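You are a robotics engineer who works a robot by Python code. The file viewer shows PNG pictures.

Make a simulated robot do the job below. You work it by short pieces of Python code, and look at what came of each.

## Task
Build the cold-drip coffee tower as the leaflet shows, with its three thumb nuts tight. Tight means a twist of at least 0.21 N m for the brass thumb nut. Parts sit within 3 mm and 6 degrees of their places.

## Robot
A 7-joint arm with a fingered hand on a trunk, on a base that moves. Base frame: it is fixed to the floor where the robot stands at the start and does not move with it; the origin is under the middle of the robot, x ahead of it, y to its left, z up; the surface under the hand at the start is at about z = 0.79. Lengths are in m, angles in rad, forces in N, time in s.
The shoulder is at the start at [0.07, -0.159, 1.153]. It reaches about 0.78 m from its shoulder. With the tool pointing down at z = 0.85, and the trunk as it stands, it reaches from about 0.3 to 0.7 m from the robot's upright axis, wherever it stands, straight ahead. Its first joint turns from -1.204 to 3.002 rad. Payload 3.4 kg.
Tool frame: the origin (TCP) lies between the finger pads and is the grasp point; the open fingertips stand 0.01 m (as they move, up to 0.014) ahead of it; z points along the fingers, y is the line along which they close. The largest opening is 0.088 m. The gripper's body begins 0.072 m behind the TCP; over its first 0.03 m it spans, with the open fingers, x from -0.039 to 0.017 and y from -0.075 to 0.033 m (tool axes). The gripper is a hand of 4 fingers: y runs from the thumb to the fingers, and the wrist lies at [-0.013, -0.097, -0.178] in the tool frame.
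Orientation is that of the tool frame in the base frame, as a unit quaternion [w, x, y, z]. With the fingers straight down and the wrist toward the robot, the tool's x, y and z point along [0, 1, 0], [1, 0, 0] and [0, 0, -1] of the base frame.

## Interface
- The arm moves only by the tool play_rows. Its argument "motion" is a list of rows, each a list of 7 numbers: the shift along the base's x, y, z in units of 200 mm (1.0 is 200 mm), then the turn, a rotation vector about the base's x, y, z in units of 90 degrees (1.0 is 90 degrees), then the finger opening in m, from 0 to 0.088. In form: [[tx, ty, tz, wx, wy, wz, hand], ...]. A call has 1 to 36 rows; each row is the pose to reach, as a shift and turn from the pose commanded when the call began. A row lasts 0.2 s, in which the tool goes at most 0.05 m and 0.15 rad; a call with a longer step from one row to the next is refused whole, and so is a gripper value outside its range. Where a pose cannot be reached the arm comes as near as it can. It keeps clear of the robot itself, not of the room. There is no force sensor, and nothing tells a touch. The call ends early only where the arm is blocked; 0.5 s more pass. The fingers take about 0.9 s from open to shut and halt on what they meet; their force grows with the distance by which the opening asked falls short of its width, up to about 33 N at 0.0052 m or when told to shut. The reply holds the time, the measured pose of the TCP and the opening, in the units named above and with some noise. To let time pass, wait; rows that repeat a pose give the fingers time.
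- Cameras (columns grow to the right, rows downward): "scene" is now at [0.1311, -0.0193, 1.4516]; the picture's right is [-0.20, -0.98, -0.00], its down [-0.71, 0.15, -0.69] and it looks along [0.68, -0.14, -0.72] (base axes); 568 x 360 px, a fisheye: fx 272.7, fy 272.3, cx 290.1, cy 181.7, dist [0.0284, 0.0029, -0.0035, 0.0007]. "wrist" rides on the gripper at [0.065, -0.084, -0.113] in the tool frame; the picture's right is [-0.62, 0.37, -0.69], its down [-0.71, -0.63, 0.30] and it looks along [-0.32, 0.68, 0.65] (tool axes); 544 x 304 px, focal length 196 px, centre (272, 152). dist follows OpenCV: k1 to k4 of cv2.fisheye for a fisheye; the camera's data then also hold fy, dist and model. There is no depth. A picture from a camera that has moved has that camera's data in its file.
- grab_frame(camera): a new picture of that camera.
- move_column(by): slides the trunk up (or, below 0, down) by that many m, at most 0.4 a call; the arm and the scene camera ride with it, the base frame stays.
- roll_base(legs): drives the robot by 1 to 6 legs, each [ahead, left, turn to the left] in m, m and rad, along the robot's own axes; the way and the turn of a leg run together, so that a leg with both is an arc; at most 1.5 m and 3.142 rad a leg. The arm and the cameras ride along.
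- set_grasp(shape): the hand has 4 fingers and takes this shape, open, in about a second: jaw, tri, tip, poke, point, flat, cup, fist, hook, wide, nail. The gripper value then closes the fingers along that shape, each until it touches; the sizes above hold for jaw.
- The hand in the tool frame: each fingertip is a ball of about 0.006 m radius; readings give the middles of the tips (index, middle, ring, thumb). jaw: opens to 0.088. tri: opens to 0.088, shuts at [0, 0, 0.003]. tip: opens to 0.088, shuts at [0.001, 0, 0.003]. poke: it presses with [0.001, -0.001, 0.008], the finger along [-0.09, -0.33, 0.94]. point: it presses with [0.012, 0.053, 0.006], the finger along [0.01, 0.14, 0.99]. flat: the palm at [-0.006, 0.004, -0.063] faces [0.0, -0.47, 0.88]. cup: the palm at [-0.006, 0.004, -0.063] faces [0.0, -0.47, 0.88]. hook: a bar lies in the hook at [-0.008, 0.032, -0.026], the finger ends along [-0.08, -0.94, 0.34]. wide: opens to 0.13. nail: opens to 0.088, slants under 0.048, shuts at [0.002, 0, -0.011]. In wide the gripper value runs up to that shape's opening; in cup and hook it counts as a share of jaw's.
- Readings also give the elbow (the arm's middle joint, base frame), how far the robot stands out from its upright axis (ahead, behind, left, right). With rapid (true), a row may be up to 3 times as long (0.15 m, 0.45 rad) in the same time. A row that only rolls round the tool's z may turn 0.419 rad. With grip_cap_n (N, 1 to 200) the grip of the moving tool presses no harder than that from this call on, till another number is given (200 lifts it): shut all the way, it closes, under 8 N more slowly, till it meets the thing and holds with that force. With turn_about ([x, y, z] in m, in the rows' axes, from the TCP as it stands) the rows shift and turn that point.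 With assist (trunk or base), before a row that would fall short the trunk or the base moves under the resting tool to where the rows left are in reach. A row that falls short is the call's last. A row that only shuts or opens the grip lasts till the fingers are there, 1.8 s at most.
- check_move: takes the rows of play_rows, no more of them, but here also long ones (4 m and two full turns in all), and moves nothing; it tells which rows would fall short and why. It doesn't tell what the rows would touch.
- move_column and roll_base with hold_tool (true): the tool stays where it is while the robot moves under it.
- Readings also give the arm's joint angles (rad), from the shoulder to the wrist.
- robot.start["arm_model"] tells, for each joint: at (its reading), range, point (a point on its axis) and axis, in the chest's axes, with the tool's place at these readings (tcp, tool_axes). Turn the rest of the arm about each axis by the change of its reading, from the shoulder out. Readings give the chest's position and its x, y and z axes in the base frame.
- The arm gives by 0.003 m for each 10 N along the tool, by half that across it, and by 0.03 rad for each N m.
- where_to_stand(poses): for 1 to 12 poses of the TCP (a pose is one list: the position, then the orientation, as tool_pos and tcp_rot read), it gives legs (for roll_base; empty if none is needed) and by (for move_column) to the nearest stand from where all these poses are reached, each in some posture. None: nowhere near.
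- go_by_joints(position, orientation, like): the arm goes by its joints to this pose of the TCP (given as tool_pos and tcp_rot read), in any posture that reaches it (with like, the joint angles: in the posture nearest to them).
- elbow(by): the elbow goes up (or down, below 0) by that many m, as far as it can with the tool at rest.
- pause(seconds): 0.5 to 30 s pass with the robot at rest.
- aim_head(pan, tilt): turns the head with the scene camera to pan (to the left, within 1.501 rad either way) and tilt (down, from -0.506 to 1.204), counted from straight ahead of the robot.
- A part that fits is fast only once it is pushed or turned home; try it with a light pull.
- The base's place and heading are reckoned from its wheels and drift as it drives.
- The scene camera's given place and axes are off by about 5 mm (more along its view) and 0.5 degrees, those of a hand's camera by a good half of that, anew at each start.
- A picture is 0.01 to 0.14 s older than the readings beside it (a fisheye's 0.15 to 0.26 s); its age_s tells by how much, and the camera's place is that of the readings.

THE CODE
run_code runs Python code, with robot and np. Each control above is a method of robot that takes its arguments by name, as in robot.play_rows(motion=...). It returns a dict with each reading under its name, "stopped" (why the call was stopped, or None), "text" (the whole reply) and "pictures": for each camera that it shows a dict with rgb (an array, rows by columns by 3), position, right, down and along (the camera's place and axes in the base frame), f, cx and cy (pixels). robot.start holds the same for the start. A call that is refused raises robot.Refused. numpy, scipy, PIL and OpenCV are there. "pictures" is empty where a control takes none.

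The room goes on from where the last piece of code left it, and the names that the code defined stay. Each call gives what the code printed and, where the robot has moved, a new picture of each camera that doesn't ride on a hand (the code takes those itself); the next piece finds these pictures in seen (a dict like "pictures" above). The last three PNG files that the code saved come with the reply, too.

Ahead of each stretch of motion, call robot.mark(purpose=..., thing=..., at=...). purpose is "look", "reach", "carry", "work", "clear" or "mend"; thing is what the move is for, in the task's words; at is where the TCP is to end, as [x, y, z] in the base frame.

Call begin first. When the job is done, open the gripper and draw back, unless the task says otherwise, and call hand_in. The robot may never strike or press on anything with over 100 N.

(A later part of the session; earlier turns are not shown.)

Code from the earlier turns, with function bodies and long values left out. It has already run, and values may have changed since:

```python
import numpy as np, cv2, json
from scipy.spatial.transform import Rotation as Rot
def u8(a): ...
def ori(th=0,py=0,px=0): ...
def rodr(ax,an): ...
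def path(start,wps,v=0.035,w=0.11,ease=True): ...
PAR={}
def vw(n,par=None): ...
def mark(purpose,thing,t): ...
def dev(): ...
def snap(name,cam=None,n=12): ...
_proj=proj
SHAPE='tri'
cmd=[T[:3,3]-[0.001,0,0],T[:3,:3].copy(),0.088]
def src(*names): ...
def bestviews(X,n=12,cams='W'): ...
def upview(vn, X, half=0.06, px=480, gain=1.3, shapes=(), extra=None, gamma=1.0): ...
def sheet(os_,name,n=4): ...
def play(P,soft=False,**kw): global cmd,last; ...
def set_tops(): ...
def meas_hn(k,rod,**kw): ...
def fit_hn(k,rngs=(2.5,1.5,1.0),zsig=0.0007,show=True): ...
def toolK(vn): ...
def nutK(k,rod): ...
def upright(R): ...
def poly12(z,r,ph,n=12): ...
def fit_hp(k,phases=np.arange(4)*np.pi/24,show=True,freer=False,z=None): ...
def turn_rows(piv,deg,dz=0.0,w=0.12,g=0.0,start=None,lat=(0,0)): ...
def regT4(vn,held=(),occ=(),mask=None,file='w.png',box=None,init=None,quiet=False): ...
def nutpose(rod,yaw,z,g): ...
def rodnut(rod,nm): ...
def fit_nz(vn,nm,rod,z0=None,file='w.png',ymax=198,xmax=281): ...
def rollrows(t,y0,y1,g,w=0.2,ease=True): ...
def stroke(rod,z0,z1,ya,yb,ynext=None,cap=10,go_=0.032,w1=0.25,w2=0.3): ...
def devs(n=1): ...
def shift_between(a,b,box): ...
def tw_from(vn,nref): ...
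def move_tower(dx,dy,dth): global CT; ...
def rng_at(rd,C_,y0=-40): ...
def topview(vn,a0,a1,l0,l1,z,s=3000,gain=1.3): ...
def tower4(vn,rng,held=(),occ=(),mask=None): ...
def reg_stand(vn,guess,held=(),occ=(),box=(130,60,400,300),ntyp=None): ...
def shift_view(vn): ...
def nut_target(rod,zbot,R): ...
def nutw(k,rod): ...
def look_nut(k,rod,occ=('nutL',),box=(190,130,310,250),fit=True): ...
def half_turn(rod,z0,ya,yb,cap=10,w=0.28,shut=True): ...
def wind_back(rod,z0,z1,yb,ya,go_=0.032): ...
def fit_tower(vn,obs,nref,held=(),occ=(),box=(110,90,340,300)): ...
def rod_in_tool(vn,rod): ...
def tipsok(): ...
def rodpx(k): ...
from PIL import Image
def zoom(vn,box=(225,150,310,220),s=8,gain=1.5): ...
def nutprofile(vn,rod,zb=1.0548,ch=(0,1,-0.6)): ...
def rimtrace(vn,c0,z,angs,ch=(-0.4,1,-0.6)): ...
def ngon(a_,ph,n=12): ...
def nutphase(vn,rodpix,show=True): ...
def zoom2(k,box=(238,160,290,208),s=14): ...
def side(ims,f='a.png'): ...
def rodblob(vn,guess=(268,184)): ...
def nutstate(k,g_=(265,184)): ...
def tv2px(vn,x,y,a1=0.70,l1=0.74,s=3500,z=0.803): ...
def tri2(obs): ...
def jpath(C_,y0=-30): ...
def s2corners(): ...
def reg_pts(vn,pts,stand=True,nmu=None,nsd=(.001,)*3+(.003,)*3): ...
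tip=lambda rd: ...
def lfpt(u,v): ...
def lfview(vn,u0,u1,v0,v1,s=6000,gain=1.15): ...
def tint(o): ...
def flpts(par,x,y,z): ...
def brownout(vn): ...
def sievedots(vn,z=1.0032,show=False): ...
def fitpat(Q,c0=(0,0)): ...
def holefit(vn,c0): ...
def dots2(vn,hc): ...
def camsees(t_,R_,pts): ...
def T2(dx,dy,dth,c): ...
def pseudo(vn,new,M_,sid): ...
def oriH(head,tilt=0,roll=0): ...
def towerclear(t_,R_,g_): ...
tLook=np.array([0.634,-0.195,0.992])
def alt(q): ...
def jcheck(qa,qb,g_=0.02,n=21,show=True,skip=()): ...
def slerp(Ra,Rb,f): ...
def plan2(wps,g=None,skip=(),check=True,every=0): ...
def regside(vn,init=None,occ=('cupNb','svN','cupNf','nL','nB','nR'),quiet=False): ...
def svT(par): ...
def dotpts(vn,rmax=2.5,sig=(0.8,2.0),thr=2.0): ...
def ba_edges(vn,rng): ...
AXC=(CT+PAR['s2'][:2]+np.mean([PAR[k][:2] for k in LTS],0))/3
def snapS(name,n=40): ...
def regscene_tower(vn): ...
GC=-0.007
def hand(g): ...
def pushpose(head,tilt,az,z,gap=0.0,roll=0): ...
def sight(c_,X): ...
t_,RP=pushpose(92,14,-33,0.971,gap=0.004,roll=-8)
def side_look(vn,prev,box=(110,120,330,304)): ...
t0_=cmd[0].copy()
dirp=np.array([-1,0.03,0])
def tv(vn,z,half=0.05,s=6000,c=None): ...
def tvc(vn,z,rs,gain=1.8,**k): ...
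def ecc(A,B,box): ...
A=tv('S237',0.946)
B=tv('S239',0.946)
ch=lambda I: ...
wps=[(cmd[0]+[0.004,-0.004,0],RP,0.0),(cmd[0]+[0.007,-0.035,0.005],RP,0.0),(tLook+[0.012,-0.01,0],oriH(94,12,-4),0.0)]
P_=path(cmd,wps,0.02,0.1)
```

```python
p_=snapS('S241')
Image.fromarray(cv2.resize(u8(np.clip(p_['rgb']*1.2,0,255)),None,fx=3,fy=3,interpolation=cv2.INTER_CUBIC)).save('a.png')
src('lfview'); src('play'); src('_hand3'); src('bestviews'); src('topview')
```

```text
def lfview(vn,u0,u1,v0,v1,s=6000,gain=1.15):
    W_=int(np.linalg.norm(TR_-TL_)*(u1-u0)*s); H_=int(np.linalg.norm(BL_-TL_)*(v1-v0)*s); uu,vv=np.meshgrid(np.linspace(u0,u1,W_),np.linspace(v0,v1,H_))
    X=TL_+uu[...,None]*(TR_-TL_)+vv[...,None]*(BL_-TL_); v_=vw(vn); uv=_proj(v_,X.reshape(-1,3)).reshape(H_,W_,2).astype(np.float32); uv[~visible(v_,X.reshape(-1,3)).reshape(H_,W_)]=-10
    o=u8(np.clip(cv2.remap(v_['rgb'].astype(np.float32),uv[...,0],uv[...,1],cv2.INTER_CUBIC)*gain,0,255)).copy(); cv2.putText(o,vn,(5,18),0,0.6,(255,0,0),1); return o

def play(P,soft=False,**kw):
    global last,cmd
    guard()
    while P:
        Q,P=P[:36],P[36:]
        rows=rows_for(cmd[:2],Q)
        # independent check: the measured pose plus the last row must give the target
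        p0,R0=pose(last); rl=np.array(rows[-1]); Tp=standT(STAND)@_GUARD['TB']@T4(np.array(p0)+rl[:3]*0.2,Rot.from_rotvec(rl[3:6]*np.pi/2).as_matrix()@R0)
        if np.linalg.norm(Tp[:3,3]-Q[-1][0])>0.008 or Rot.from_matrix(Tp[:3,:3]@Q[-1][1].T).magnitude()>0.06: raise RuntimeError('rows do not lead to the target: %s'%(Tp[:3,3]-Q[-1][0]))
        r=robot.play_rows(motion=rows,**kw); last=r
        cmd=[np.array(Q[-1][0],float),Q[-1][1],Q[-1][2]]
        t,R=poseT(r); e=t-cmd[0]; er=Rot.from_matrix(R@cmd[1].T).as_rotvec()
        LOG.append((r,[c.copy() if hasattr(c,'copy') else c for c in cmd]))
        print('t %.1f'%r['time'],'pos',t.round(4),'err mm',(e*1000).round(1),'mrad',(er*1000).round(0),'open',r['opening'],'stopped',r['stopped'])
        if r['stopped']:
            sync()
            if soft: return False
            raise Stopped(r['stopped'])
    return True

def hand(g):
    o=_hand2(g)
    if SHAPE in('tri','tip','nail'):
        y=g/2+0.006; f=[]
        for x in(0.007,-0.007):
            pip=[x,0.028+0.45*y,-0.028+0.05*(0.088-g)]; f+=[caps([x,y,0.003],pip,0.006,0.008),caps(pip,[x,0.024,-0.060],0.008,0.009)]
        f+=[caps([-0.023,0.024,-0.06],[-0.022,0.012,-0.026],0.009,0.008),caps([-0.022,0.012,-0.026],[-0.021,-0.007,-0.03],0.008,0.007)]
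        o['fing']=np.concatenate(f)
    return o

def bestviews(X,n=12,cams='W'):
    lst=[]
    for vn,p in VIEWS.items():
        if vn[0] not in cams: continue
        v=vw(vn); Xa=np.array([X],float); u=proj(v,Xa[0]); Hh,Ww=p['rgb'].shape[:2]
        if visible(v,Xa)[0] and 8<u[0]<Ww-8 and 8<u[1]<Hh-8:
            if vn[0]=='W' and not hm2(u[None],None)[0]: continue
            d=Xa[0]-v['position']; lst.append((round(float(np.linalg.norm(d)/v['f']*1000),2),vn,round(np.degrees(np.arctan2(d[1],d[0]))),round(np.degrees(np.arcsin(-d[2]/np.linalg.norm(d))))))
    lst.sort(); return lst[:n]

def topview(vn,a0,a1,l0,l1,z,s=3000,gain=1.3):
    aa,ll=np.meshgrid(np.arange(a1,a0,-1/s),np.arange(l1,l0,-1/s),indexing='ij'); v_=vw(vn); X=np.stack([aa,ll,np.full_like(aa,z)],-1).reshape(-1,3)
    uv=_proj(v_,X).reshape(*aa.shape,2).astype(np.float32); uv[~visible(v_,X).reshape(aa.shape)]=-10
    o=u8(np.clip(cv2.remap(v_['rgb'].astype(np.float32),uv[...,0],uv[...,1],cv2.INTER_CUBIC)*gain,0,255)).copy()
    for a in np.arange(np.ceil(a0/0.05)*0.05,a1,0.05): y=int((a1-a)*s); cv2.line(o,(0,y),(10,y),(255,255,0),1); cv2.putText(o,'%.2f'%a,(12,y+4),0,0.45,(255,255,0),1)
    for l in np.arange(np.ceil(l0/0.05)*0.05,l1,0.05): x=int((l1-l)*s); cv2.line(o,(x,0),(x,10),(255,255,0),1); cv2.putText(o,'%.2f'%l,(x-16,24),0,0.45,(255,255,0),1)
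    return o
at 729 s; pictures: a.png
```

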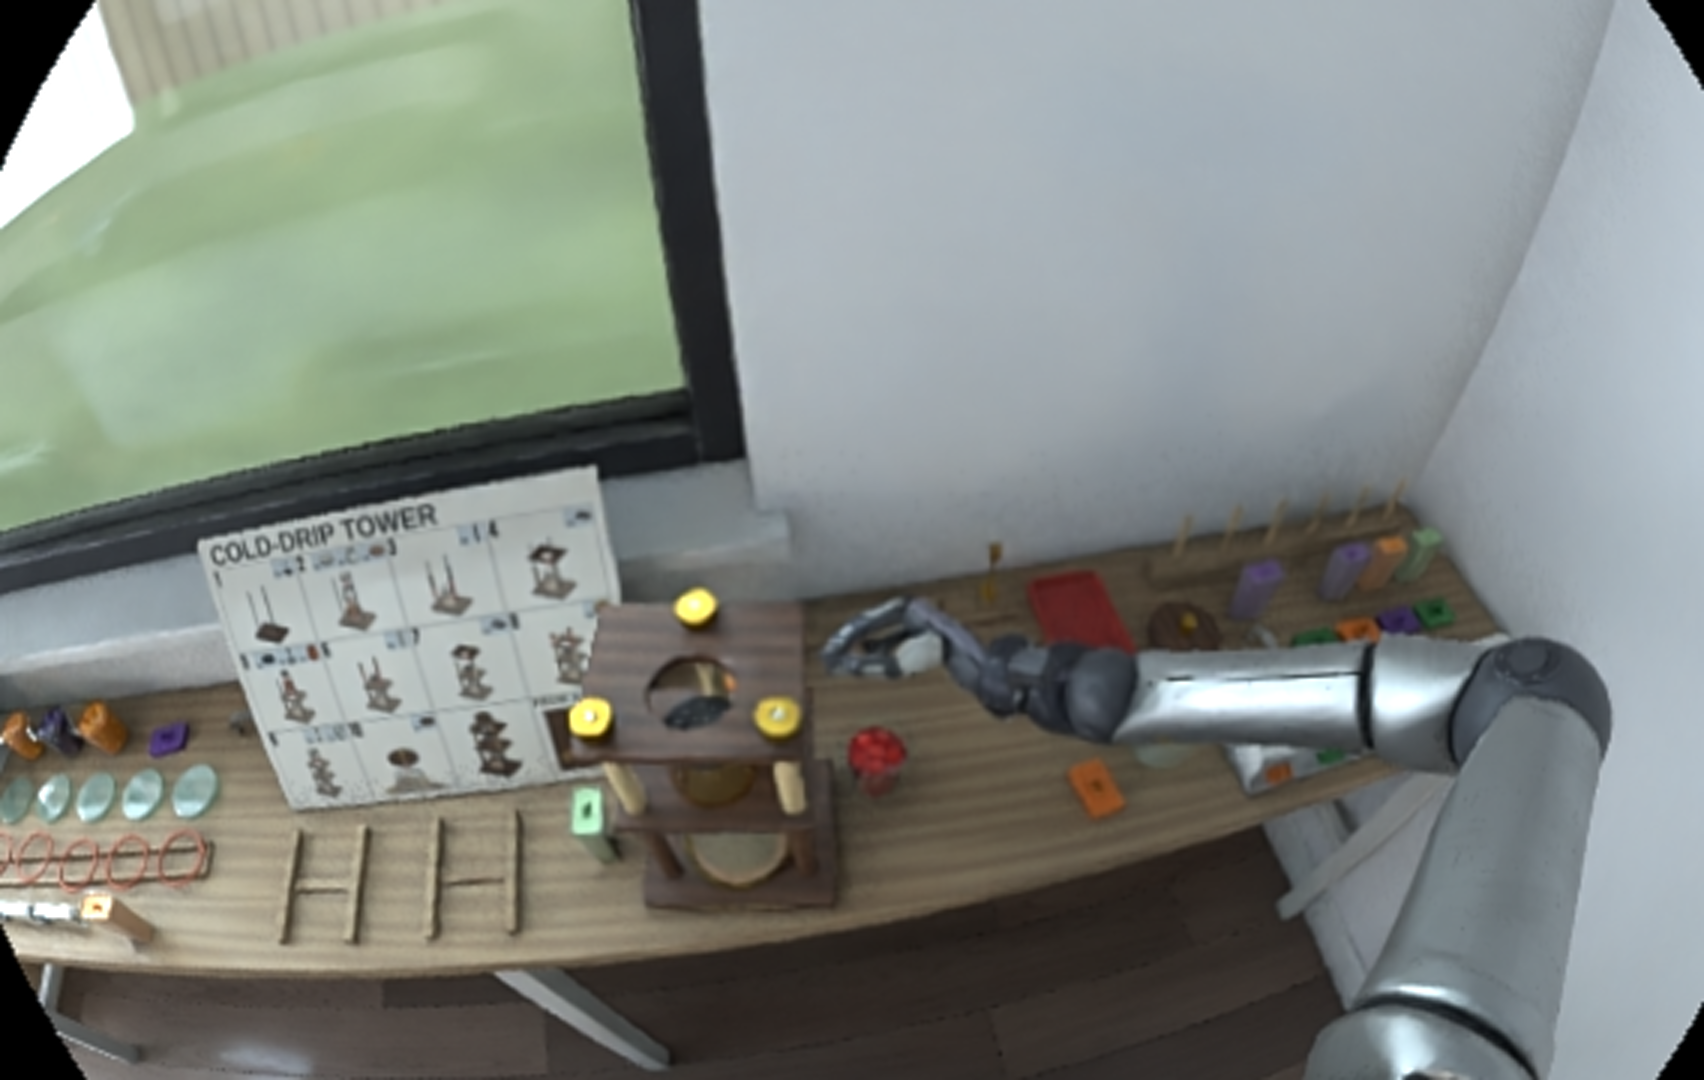

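View /workdir/runs/start0/l1.png

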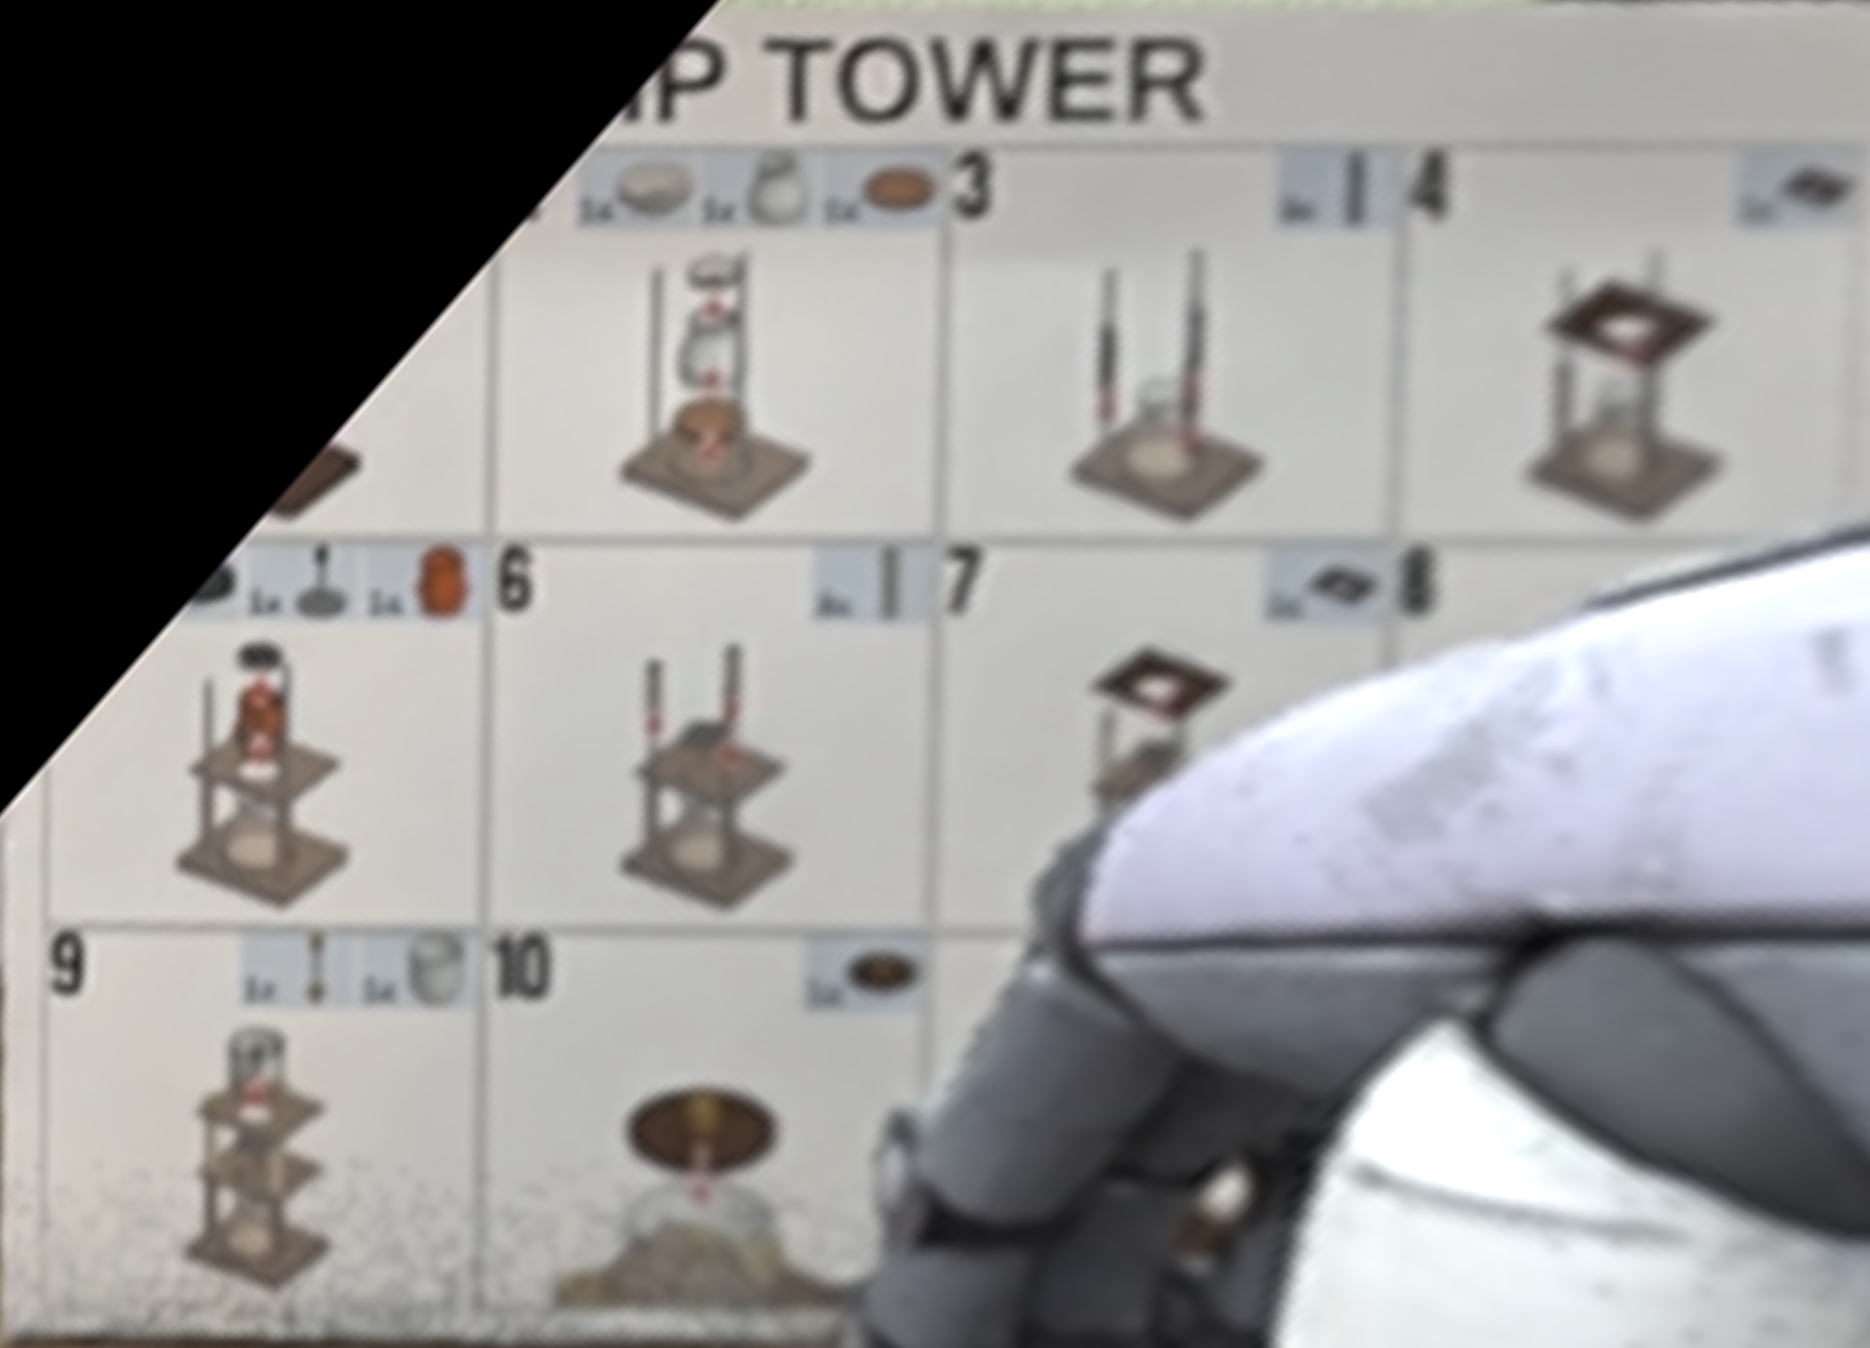

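View /workdir/runs/start0/l2.png

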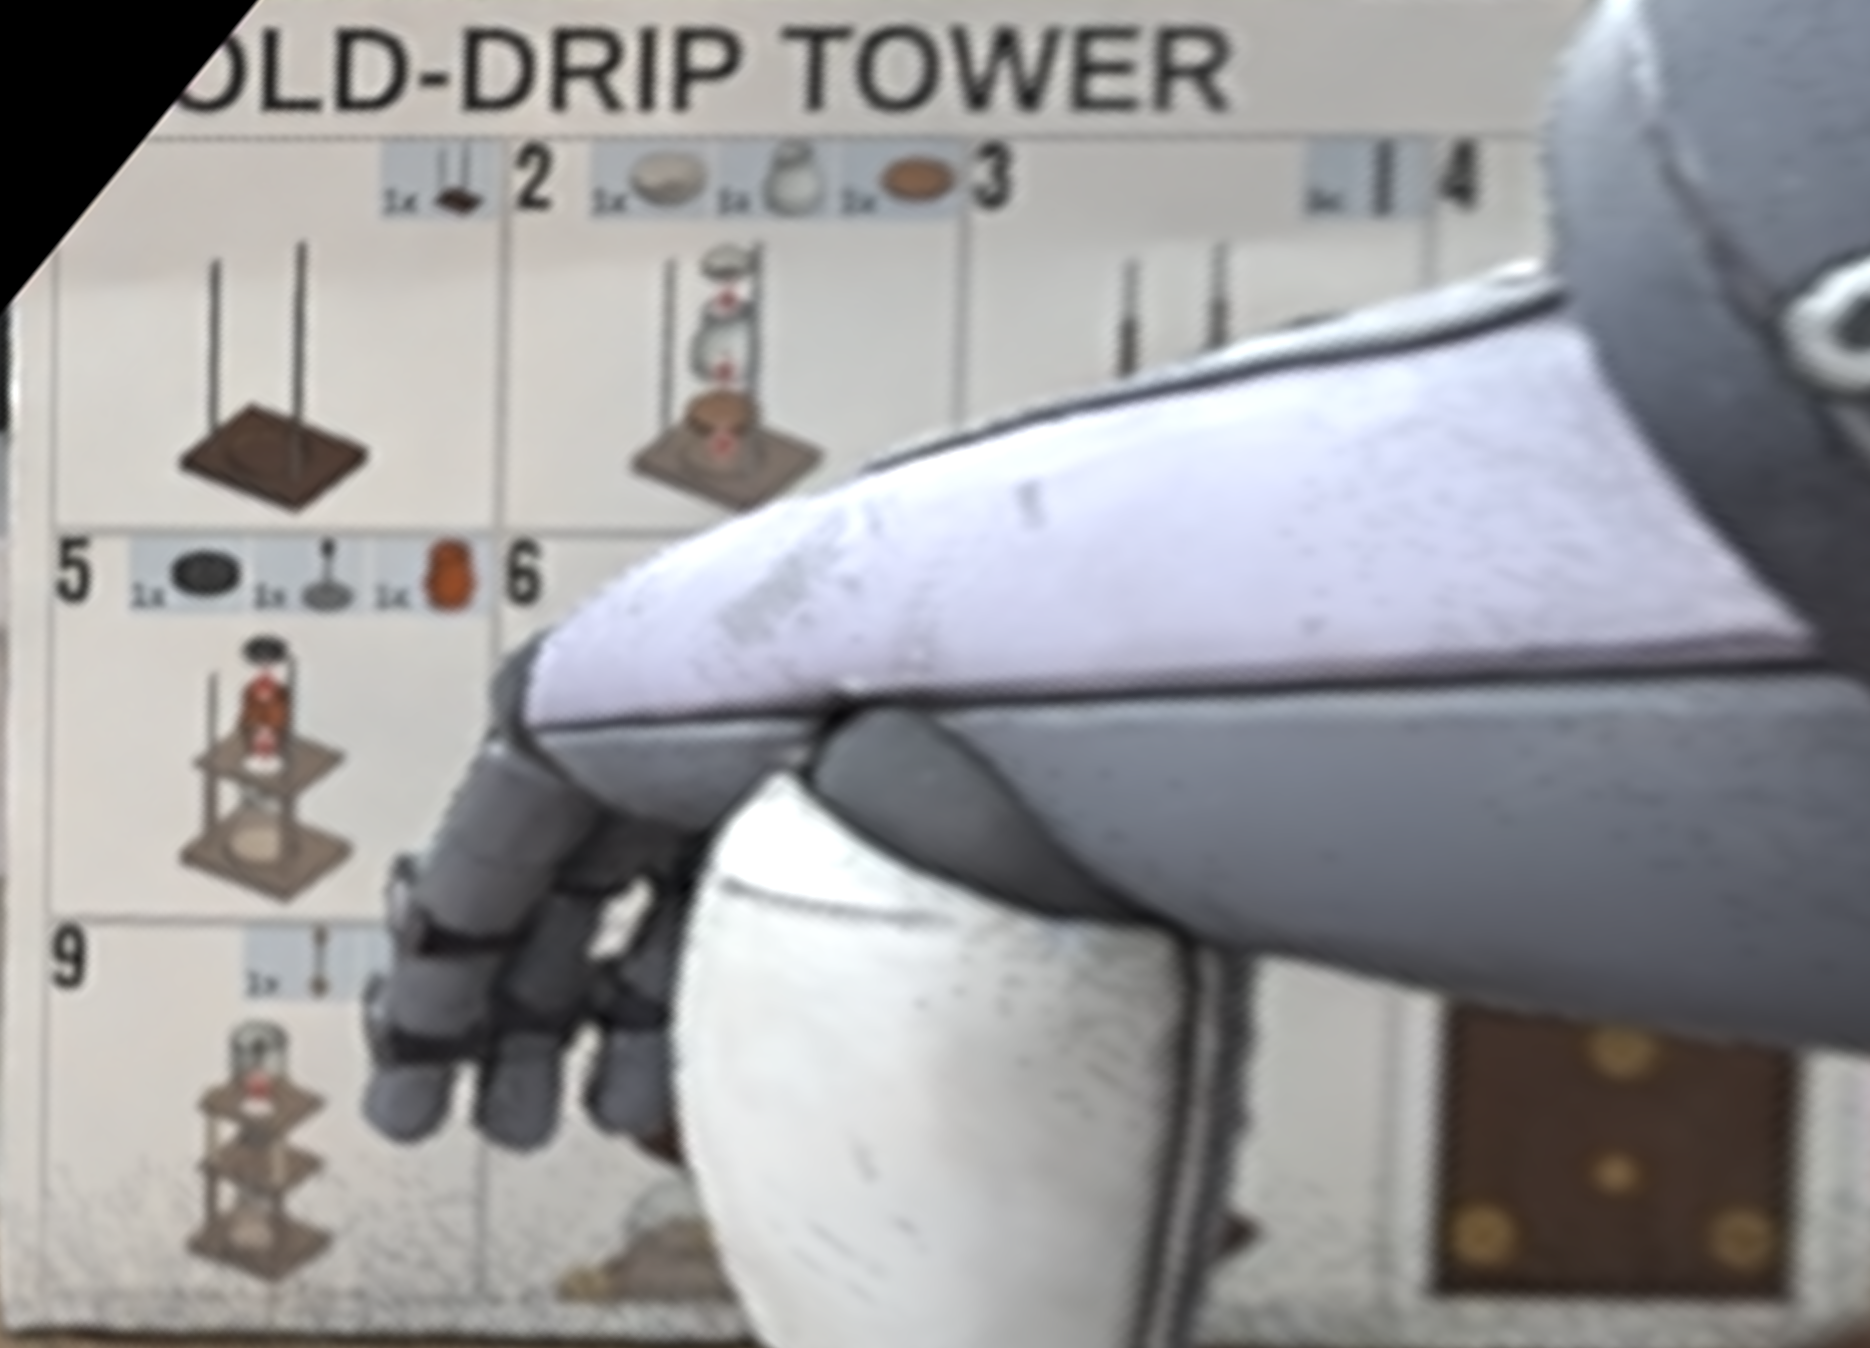

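```python
Xf=np.r_[PAR['fl'],0.83]
print(bestviews(Xf,16)); print(bestviews(PAR['vknob']-[0,0,0.04],16)); print(bestviews(PAR['lknob'],10))
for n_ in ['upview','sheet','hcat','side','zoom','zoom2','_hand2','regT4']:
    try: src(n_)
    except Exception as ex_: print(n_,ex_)
```

```text
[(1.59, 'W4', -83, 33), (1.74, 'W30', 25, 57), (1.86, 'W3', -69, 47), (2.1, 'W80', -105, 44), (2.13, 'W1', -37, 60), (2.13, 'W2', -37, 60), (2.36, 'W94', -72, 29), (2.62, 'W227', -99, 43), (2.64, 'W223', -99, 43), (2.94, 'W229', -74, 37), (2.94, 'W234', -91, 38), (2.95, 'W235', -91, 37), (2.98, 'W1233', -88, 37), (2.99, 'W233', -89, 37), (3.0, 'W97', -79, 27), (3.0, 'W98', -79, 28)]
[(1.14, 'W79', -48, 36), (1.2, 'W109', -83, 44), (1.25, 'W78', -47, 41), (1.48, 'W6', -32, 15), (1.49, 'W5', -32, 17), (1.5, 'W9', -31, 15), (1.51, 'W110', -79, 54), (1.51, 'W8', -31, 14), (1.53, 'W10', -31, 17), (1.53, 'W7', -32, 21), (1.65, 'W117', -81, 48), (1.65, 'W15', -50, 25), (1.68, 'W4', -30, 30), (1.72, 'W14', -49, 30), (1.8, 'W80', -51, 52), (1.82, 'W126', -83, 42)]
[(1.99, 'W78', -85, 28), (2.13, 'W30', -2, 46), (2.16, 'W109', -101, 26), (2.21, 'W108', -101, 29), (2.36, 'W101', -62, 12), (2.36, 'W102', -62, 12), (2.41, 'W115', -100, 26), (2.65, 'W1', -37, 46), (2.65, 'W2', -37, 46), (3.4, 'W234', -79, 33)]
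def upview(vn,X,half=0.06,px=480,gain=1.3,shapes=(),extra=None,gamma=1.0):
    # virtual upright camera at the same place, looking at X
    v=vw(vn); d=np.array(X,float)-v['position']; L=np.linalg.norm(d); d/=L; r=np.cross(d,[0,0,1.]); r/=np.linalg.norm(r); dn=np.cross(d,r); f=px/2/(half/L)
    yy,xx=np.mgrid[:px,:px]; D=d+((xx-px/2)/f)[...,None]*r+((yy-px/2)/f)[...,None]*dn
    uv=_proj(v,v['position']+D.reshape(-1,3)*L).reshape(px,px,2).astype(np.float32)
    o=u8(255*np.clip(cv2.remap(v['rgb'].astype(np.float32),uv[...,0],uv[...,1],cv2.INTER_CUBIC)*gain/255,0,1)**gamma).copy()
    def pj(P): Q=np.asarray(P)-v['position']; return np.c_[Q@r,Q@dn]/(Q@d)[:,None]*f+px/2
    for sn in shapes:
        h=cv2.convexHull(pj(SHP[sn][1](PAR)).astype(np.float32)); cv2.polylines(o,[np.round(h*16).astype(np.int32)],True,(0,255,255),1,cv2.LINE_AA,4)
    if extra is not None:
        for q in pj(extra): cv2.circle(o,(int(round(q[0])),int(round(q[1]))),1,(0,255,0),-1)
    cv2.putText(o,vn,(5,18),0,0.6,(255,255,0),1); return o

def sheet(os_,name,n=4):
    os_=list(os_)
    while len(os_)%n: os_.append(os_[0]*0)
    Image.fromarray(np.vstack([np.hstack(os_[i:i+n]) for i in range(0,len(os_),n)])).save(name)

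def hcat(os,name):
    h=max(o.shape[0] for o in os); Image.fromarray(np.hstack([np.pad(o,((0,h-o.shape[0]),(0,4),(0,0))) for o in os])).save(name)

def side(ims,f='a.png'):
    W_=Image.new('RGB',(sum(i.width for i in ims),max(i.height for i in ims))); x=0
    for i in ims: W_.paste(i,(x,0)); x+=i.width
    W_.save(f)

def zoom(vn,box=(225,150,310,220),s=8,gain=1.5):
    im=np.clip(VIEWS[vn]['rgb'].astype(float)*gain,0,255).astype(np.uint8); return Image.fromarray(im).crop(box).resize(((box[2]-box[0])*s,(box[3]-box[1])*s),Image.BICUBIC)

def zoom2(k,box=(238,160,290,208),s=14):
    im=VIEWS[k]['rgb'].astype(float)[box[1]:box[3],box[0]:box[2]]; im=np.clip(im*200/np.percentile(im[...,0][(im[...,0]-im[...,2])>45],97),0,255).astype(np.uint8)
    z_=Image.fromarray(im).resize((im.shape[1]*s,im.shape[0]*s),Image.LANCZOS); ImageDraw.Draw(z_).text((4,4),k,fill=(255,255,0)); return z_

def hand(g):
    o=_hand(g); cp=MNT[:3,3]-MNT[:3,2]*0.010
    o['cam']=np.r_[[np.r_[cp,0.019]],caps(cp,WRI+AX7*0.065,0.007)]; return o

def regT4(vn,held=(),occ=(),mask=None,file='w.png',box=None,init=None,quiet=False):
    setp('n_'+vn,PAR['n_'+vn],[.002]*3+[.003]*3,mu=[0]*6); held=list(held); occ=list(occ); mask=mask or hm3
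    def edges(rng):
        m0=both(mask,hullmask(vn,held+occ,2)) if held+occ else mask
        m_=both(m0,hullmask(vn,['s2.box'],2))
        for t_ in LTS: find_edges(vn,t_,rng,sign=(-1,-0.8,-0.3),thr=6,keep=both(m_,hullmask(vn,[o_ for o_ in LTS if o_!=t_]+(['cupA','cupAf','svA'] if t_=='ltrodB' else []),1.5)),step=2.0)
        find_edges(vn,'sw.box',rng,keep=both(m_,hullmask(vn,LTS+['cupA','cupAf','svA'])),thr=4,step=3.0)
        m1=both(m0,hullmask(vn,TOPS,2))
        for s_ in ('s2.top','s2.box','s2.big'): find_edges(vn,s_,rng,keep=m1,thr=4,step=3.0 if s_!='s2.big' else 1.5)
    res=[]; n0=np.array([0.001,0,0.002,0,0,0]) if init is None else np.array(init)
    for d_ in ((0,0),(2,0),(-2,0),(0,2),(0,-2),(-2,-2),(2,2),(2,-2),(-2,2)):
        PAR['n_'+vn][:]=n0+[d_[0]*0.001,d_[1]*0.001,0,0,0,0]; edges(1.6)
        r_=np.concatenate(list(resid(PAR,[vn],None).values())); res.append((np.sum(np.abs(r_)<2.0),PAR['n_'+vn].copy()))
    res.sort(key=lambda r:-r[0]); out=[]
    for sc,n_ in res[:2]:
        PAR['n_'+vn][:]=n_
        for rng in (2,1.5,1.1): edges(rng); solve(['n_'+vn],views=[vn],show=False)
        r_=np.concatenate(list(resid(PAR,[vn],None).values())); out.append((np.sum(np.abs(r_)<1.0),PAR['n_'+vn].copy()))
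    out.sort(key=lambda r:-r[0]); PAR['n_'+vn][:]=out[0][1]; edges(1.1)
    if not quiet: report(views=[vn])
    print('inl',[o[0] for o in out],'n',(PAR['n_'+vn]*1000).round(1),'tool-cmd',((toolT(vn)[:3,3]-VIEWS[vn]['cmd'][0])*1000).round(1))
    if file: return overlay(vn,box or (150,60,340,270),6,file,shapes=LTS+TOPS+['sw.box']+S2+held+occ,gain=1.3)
at 729 s; pictures: none, as the robot has not moved
```

```python
sheet([upview(v_,Xf,0.075,480,1.2) for v_ in ['W4','W30','W3','W80','W1','W94','W227','W235']],'a.png')
sheet([upview(v_,PAR['vknob']-[0,0,0.04],0.06,480,1.3) for v_ in ['W79','W109','W78','W6','W5','W9','W110','W7']],'b.png')
sheet([upview(v_,PAR['lknob']-[0,0,0.012],0.06,480,1.5) for v_ in ['W78','W30','W109','W108','W101','W115','W1','W234']],'c.png')
```

```text
at 729 s; pictures: a.png, b.png, c.png
```

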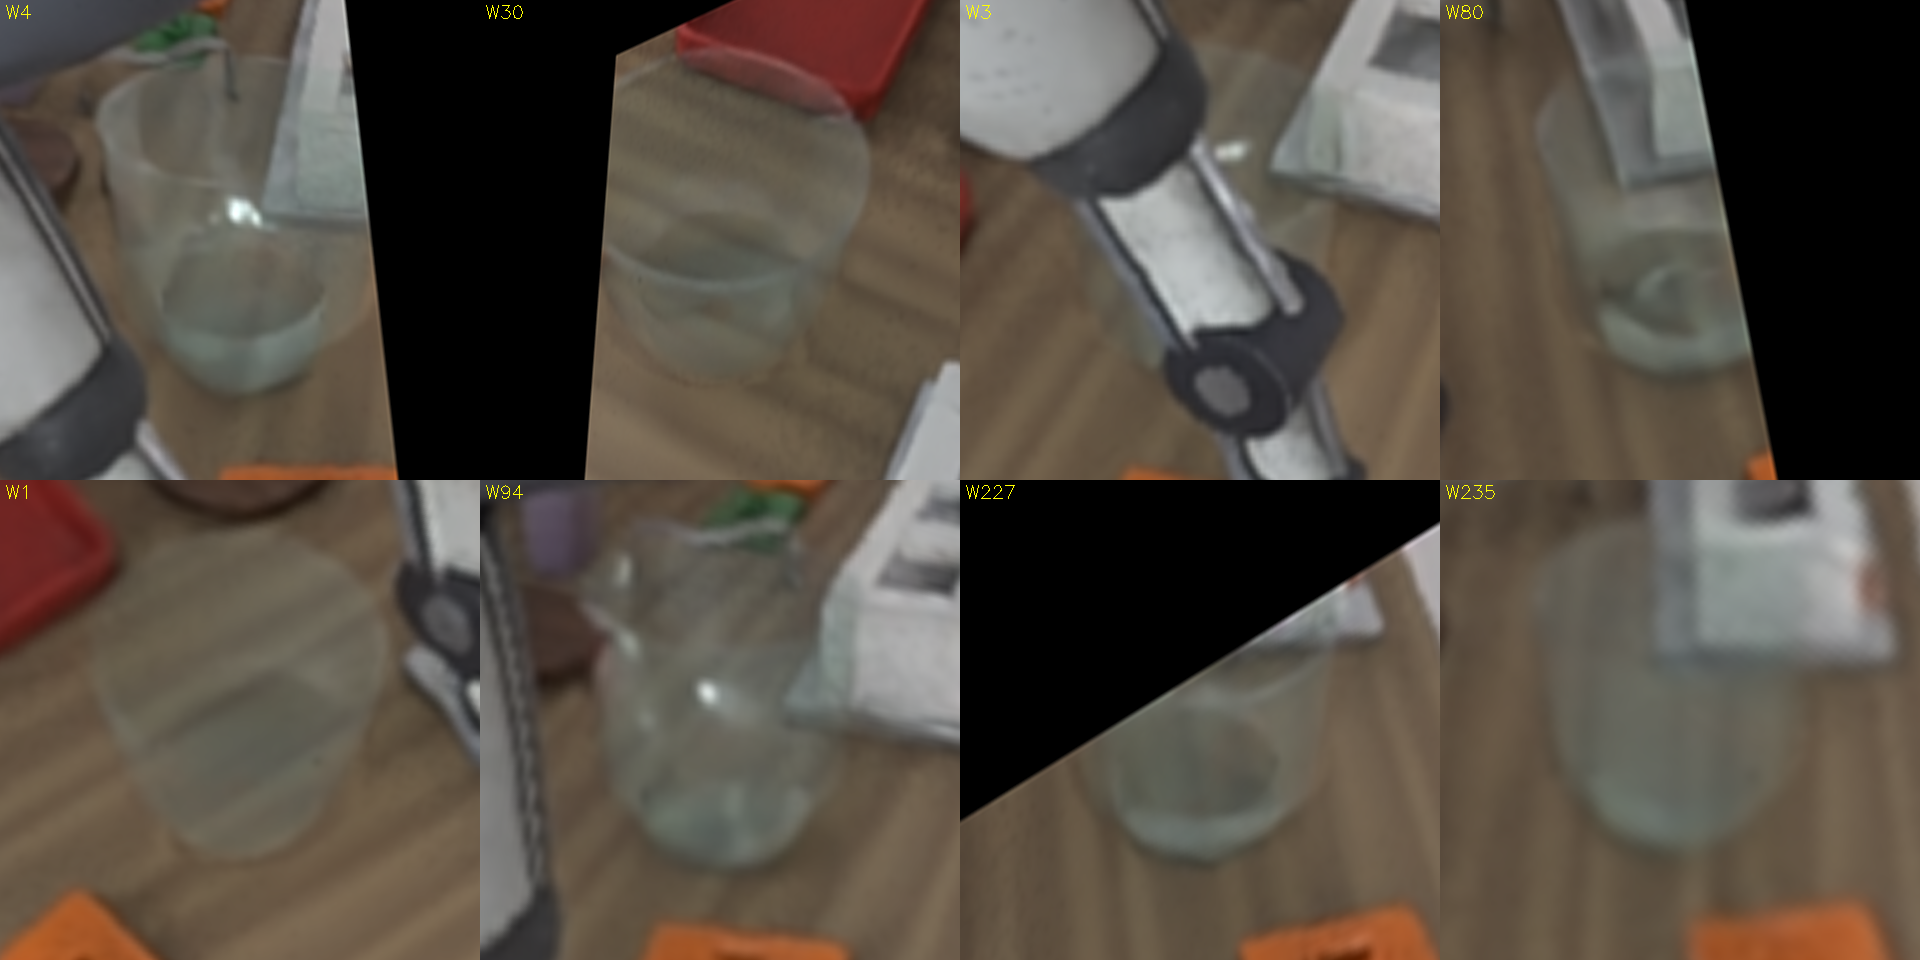

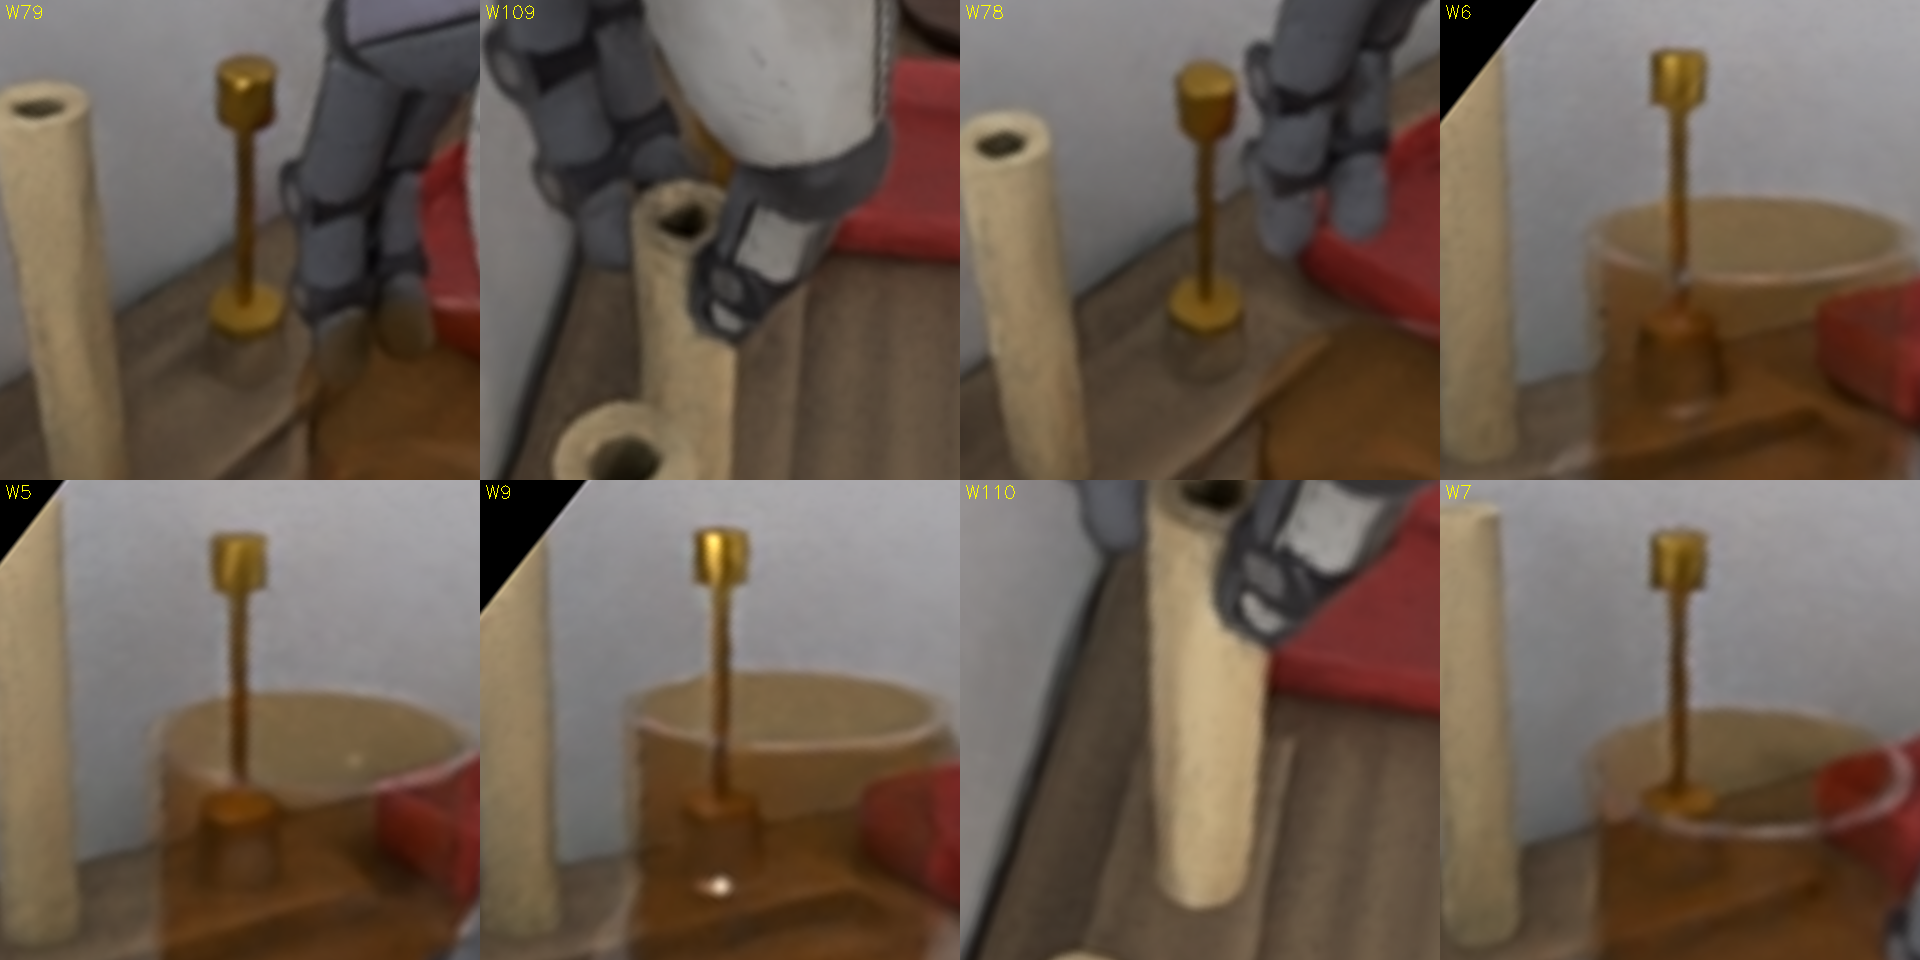

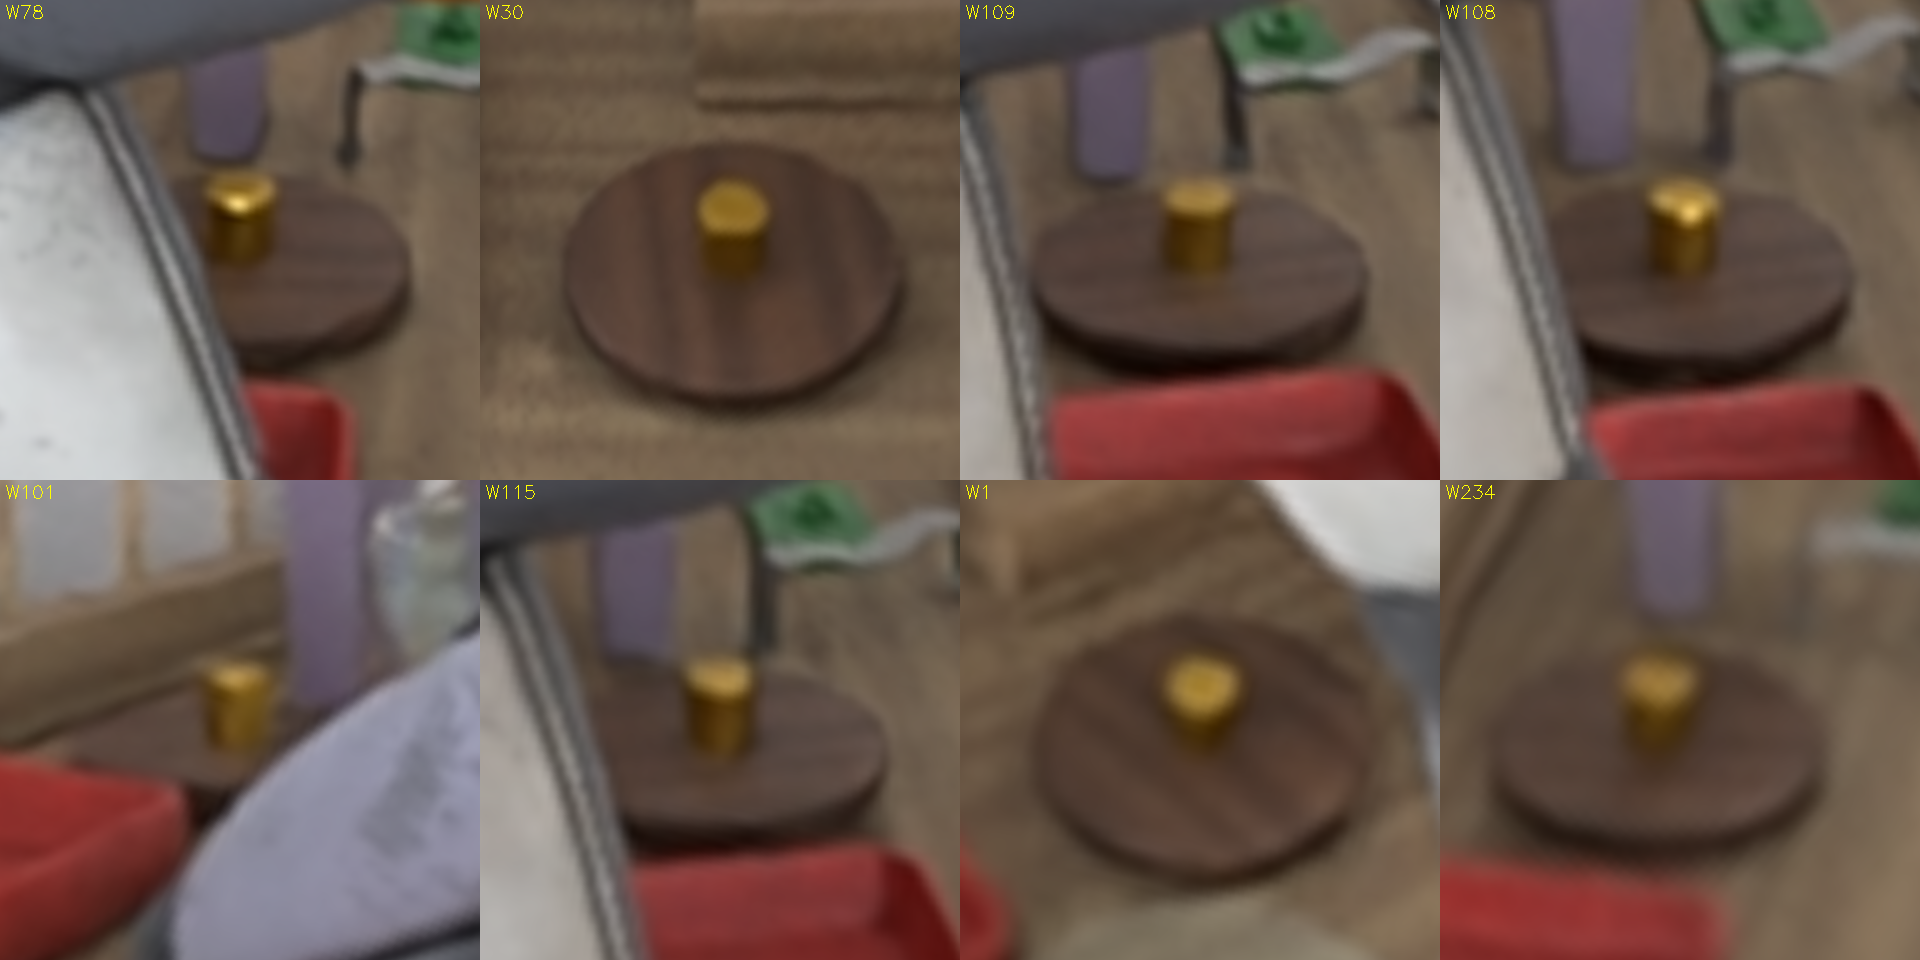

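```python
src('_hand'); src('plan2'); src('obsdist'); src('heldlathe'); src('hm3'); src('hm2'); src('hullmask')
FL=PAR['fl'].copy()
for yw_ in (-20,-30,-45):
    Rf_=ori(yw_); tf_=np.r_[FL,0.935]-Rf_@np.array([-0.005,0,0])
    wps=[(np.array([0.640,-0.27,1.01]),slerp(cmd[1],ori(-10)@rodr([0,1,0],np.radians(35)),0.55),0.0),(np.array([0.63,-0.36,1.02]),ori(-14)@rodr([0,1,0],np.radians(28)),0.03),(tf_,Rf_,0.088)]
    plan2(wps)
print(Rot.from_matrix(ori(-10).T@cmd[1]).as_rotvec()*57.3, SHAPE)
```

```text
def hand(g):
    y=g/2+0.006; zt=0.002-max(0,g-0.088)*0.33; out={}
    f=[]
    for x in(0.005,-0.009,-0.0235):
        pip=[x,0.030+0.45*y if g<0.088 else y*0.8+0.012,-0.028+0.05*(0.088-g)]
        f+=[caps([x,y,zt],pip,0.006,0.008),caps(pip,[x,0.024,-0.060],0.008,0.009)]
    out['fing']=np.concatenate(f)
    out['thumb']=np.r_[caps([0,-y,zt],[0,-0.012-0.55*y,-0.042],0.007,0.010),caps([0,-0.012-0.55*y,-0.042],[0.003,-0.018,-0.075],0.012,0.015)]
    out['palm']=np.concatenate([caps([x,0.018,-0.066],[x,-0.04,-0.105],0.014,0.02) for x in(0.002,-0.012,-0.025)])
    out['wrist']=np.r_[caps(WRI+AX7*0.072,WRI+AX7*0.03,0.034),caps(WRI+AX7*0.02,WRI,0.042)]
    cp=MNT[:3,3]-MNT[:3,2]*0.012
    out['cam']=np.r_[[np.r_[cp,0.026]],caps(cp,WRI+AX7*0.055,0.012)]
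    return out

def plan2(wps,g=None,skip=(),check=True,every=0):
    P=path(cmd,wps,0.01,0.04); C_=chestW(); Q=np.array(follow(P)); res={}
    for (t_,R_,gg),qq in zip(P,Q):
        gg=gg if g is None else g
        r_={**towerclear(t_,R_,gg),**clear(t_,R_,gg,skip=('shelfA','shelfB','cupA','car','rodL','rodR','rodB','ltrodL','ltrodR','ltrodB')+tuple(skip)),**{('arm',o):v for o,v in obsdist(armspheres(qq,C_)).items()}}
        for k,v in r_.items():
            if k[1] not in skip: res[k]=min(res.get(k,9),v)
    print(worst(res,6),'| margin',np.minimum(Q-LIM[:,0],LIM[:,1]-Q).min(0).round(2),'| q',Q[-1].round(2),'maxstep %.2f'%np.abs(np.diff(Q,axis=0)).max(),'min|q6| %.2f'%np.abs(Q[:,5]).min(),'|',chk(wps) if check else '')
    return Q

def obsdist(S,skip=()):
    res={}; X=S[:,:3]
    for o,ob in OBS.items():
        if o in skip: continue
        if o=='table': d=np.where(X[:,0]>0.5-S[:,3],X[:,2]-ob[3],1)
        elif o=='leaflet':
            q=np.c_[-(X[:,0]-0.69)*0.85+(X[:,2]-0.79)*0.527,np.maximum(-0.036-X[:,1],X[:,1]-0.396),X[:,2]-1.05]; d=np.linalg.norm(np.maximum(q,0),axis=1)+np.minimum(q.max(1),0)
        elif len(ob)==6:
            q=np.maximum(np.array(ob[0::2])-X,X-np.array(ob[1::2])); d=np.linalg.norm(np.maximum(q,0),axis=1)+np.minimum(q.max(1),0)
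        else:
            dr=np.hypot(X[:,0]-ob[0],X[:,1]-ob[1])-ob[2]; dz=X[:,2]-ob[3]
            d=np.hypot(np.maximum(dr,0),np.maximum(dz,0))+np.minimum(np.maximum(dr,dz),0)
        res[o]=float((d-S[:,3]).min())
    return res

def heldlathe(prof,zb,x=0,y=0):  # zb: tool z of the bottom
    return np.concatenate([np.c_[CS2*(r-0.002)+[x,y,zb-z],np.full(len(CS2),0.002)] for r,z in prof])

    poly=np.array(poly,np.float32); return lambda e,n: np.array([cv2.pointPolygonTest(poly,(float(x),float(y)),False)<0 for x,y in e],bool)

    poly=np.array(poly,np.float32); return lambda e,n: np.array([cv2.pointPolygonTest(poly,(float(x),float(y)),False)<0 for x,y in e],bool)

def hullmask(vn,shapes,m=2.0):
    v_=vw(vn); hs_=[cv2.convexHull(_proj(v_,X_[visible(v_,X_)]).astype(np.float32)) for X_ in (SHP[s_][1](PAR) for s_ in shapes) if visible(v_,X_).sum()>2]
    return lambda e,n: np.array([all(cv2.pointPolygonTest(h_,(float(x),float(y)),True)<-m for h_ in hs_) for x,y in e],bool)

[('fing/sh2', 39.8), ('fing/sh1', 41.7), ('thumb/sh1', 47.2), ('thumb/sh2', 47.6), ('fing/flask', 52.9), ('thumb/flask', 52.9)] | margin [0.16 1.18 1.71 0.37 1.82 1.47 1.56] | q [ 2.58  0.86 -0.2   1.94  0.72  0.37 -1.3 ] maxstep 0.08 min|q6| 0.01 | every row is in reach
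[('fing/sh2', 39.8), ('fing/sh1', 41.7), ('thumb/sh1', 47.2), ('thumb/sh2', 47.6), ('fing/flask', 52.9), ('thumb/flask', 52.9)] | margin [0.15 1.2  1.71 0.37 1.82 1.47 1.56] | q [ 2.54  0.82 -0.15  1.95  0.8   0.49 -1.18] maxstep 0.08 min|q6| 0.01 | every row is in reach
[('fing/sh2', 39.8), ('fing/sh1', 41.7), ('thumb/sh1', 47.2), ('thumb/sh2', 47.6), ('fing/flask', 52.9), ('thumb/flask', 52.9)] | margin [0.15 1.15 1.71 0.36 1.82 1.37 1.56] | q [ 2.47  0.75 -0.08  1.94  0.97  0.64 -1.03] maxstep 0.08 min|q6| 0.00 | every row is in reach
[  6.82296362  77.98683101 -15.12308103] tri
at 729 s; pictures: scene
```

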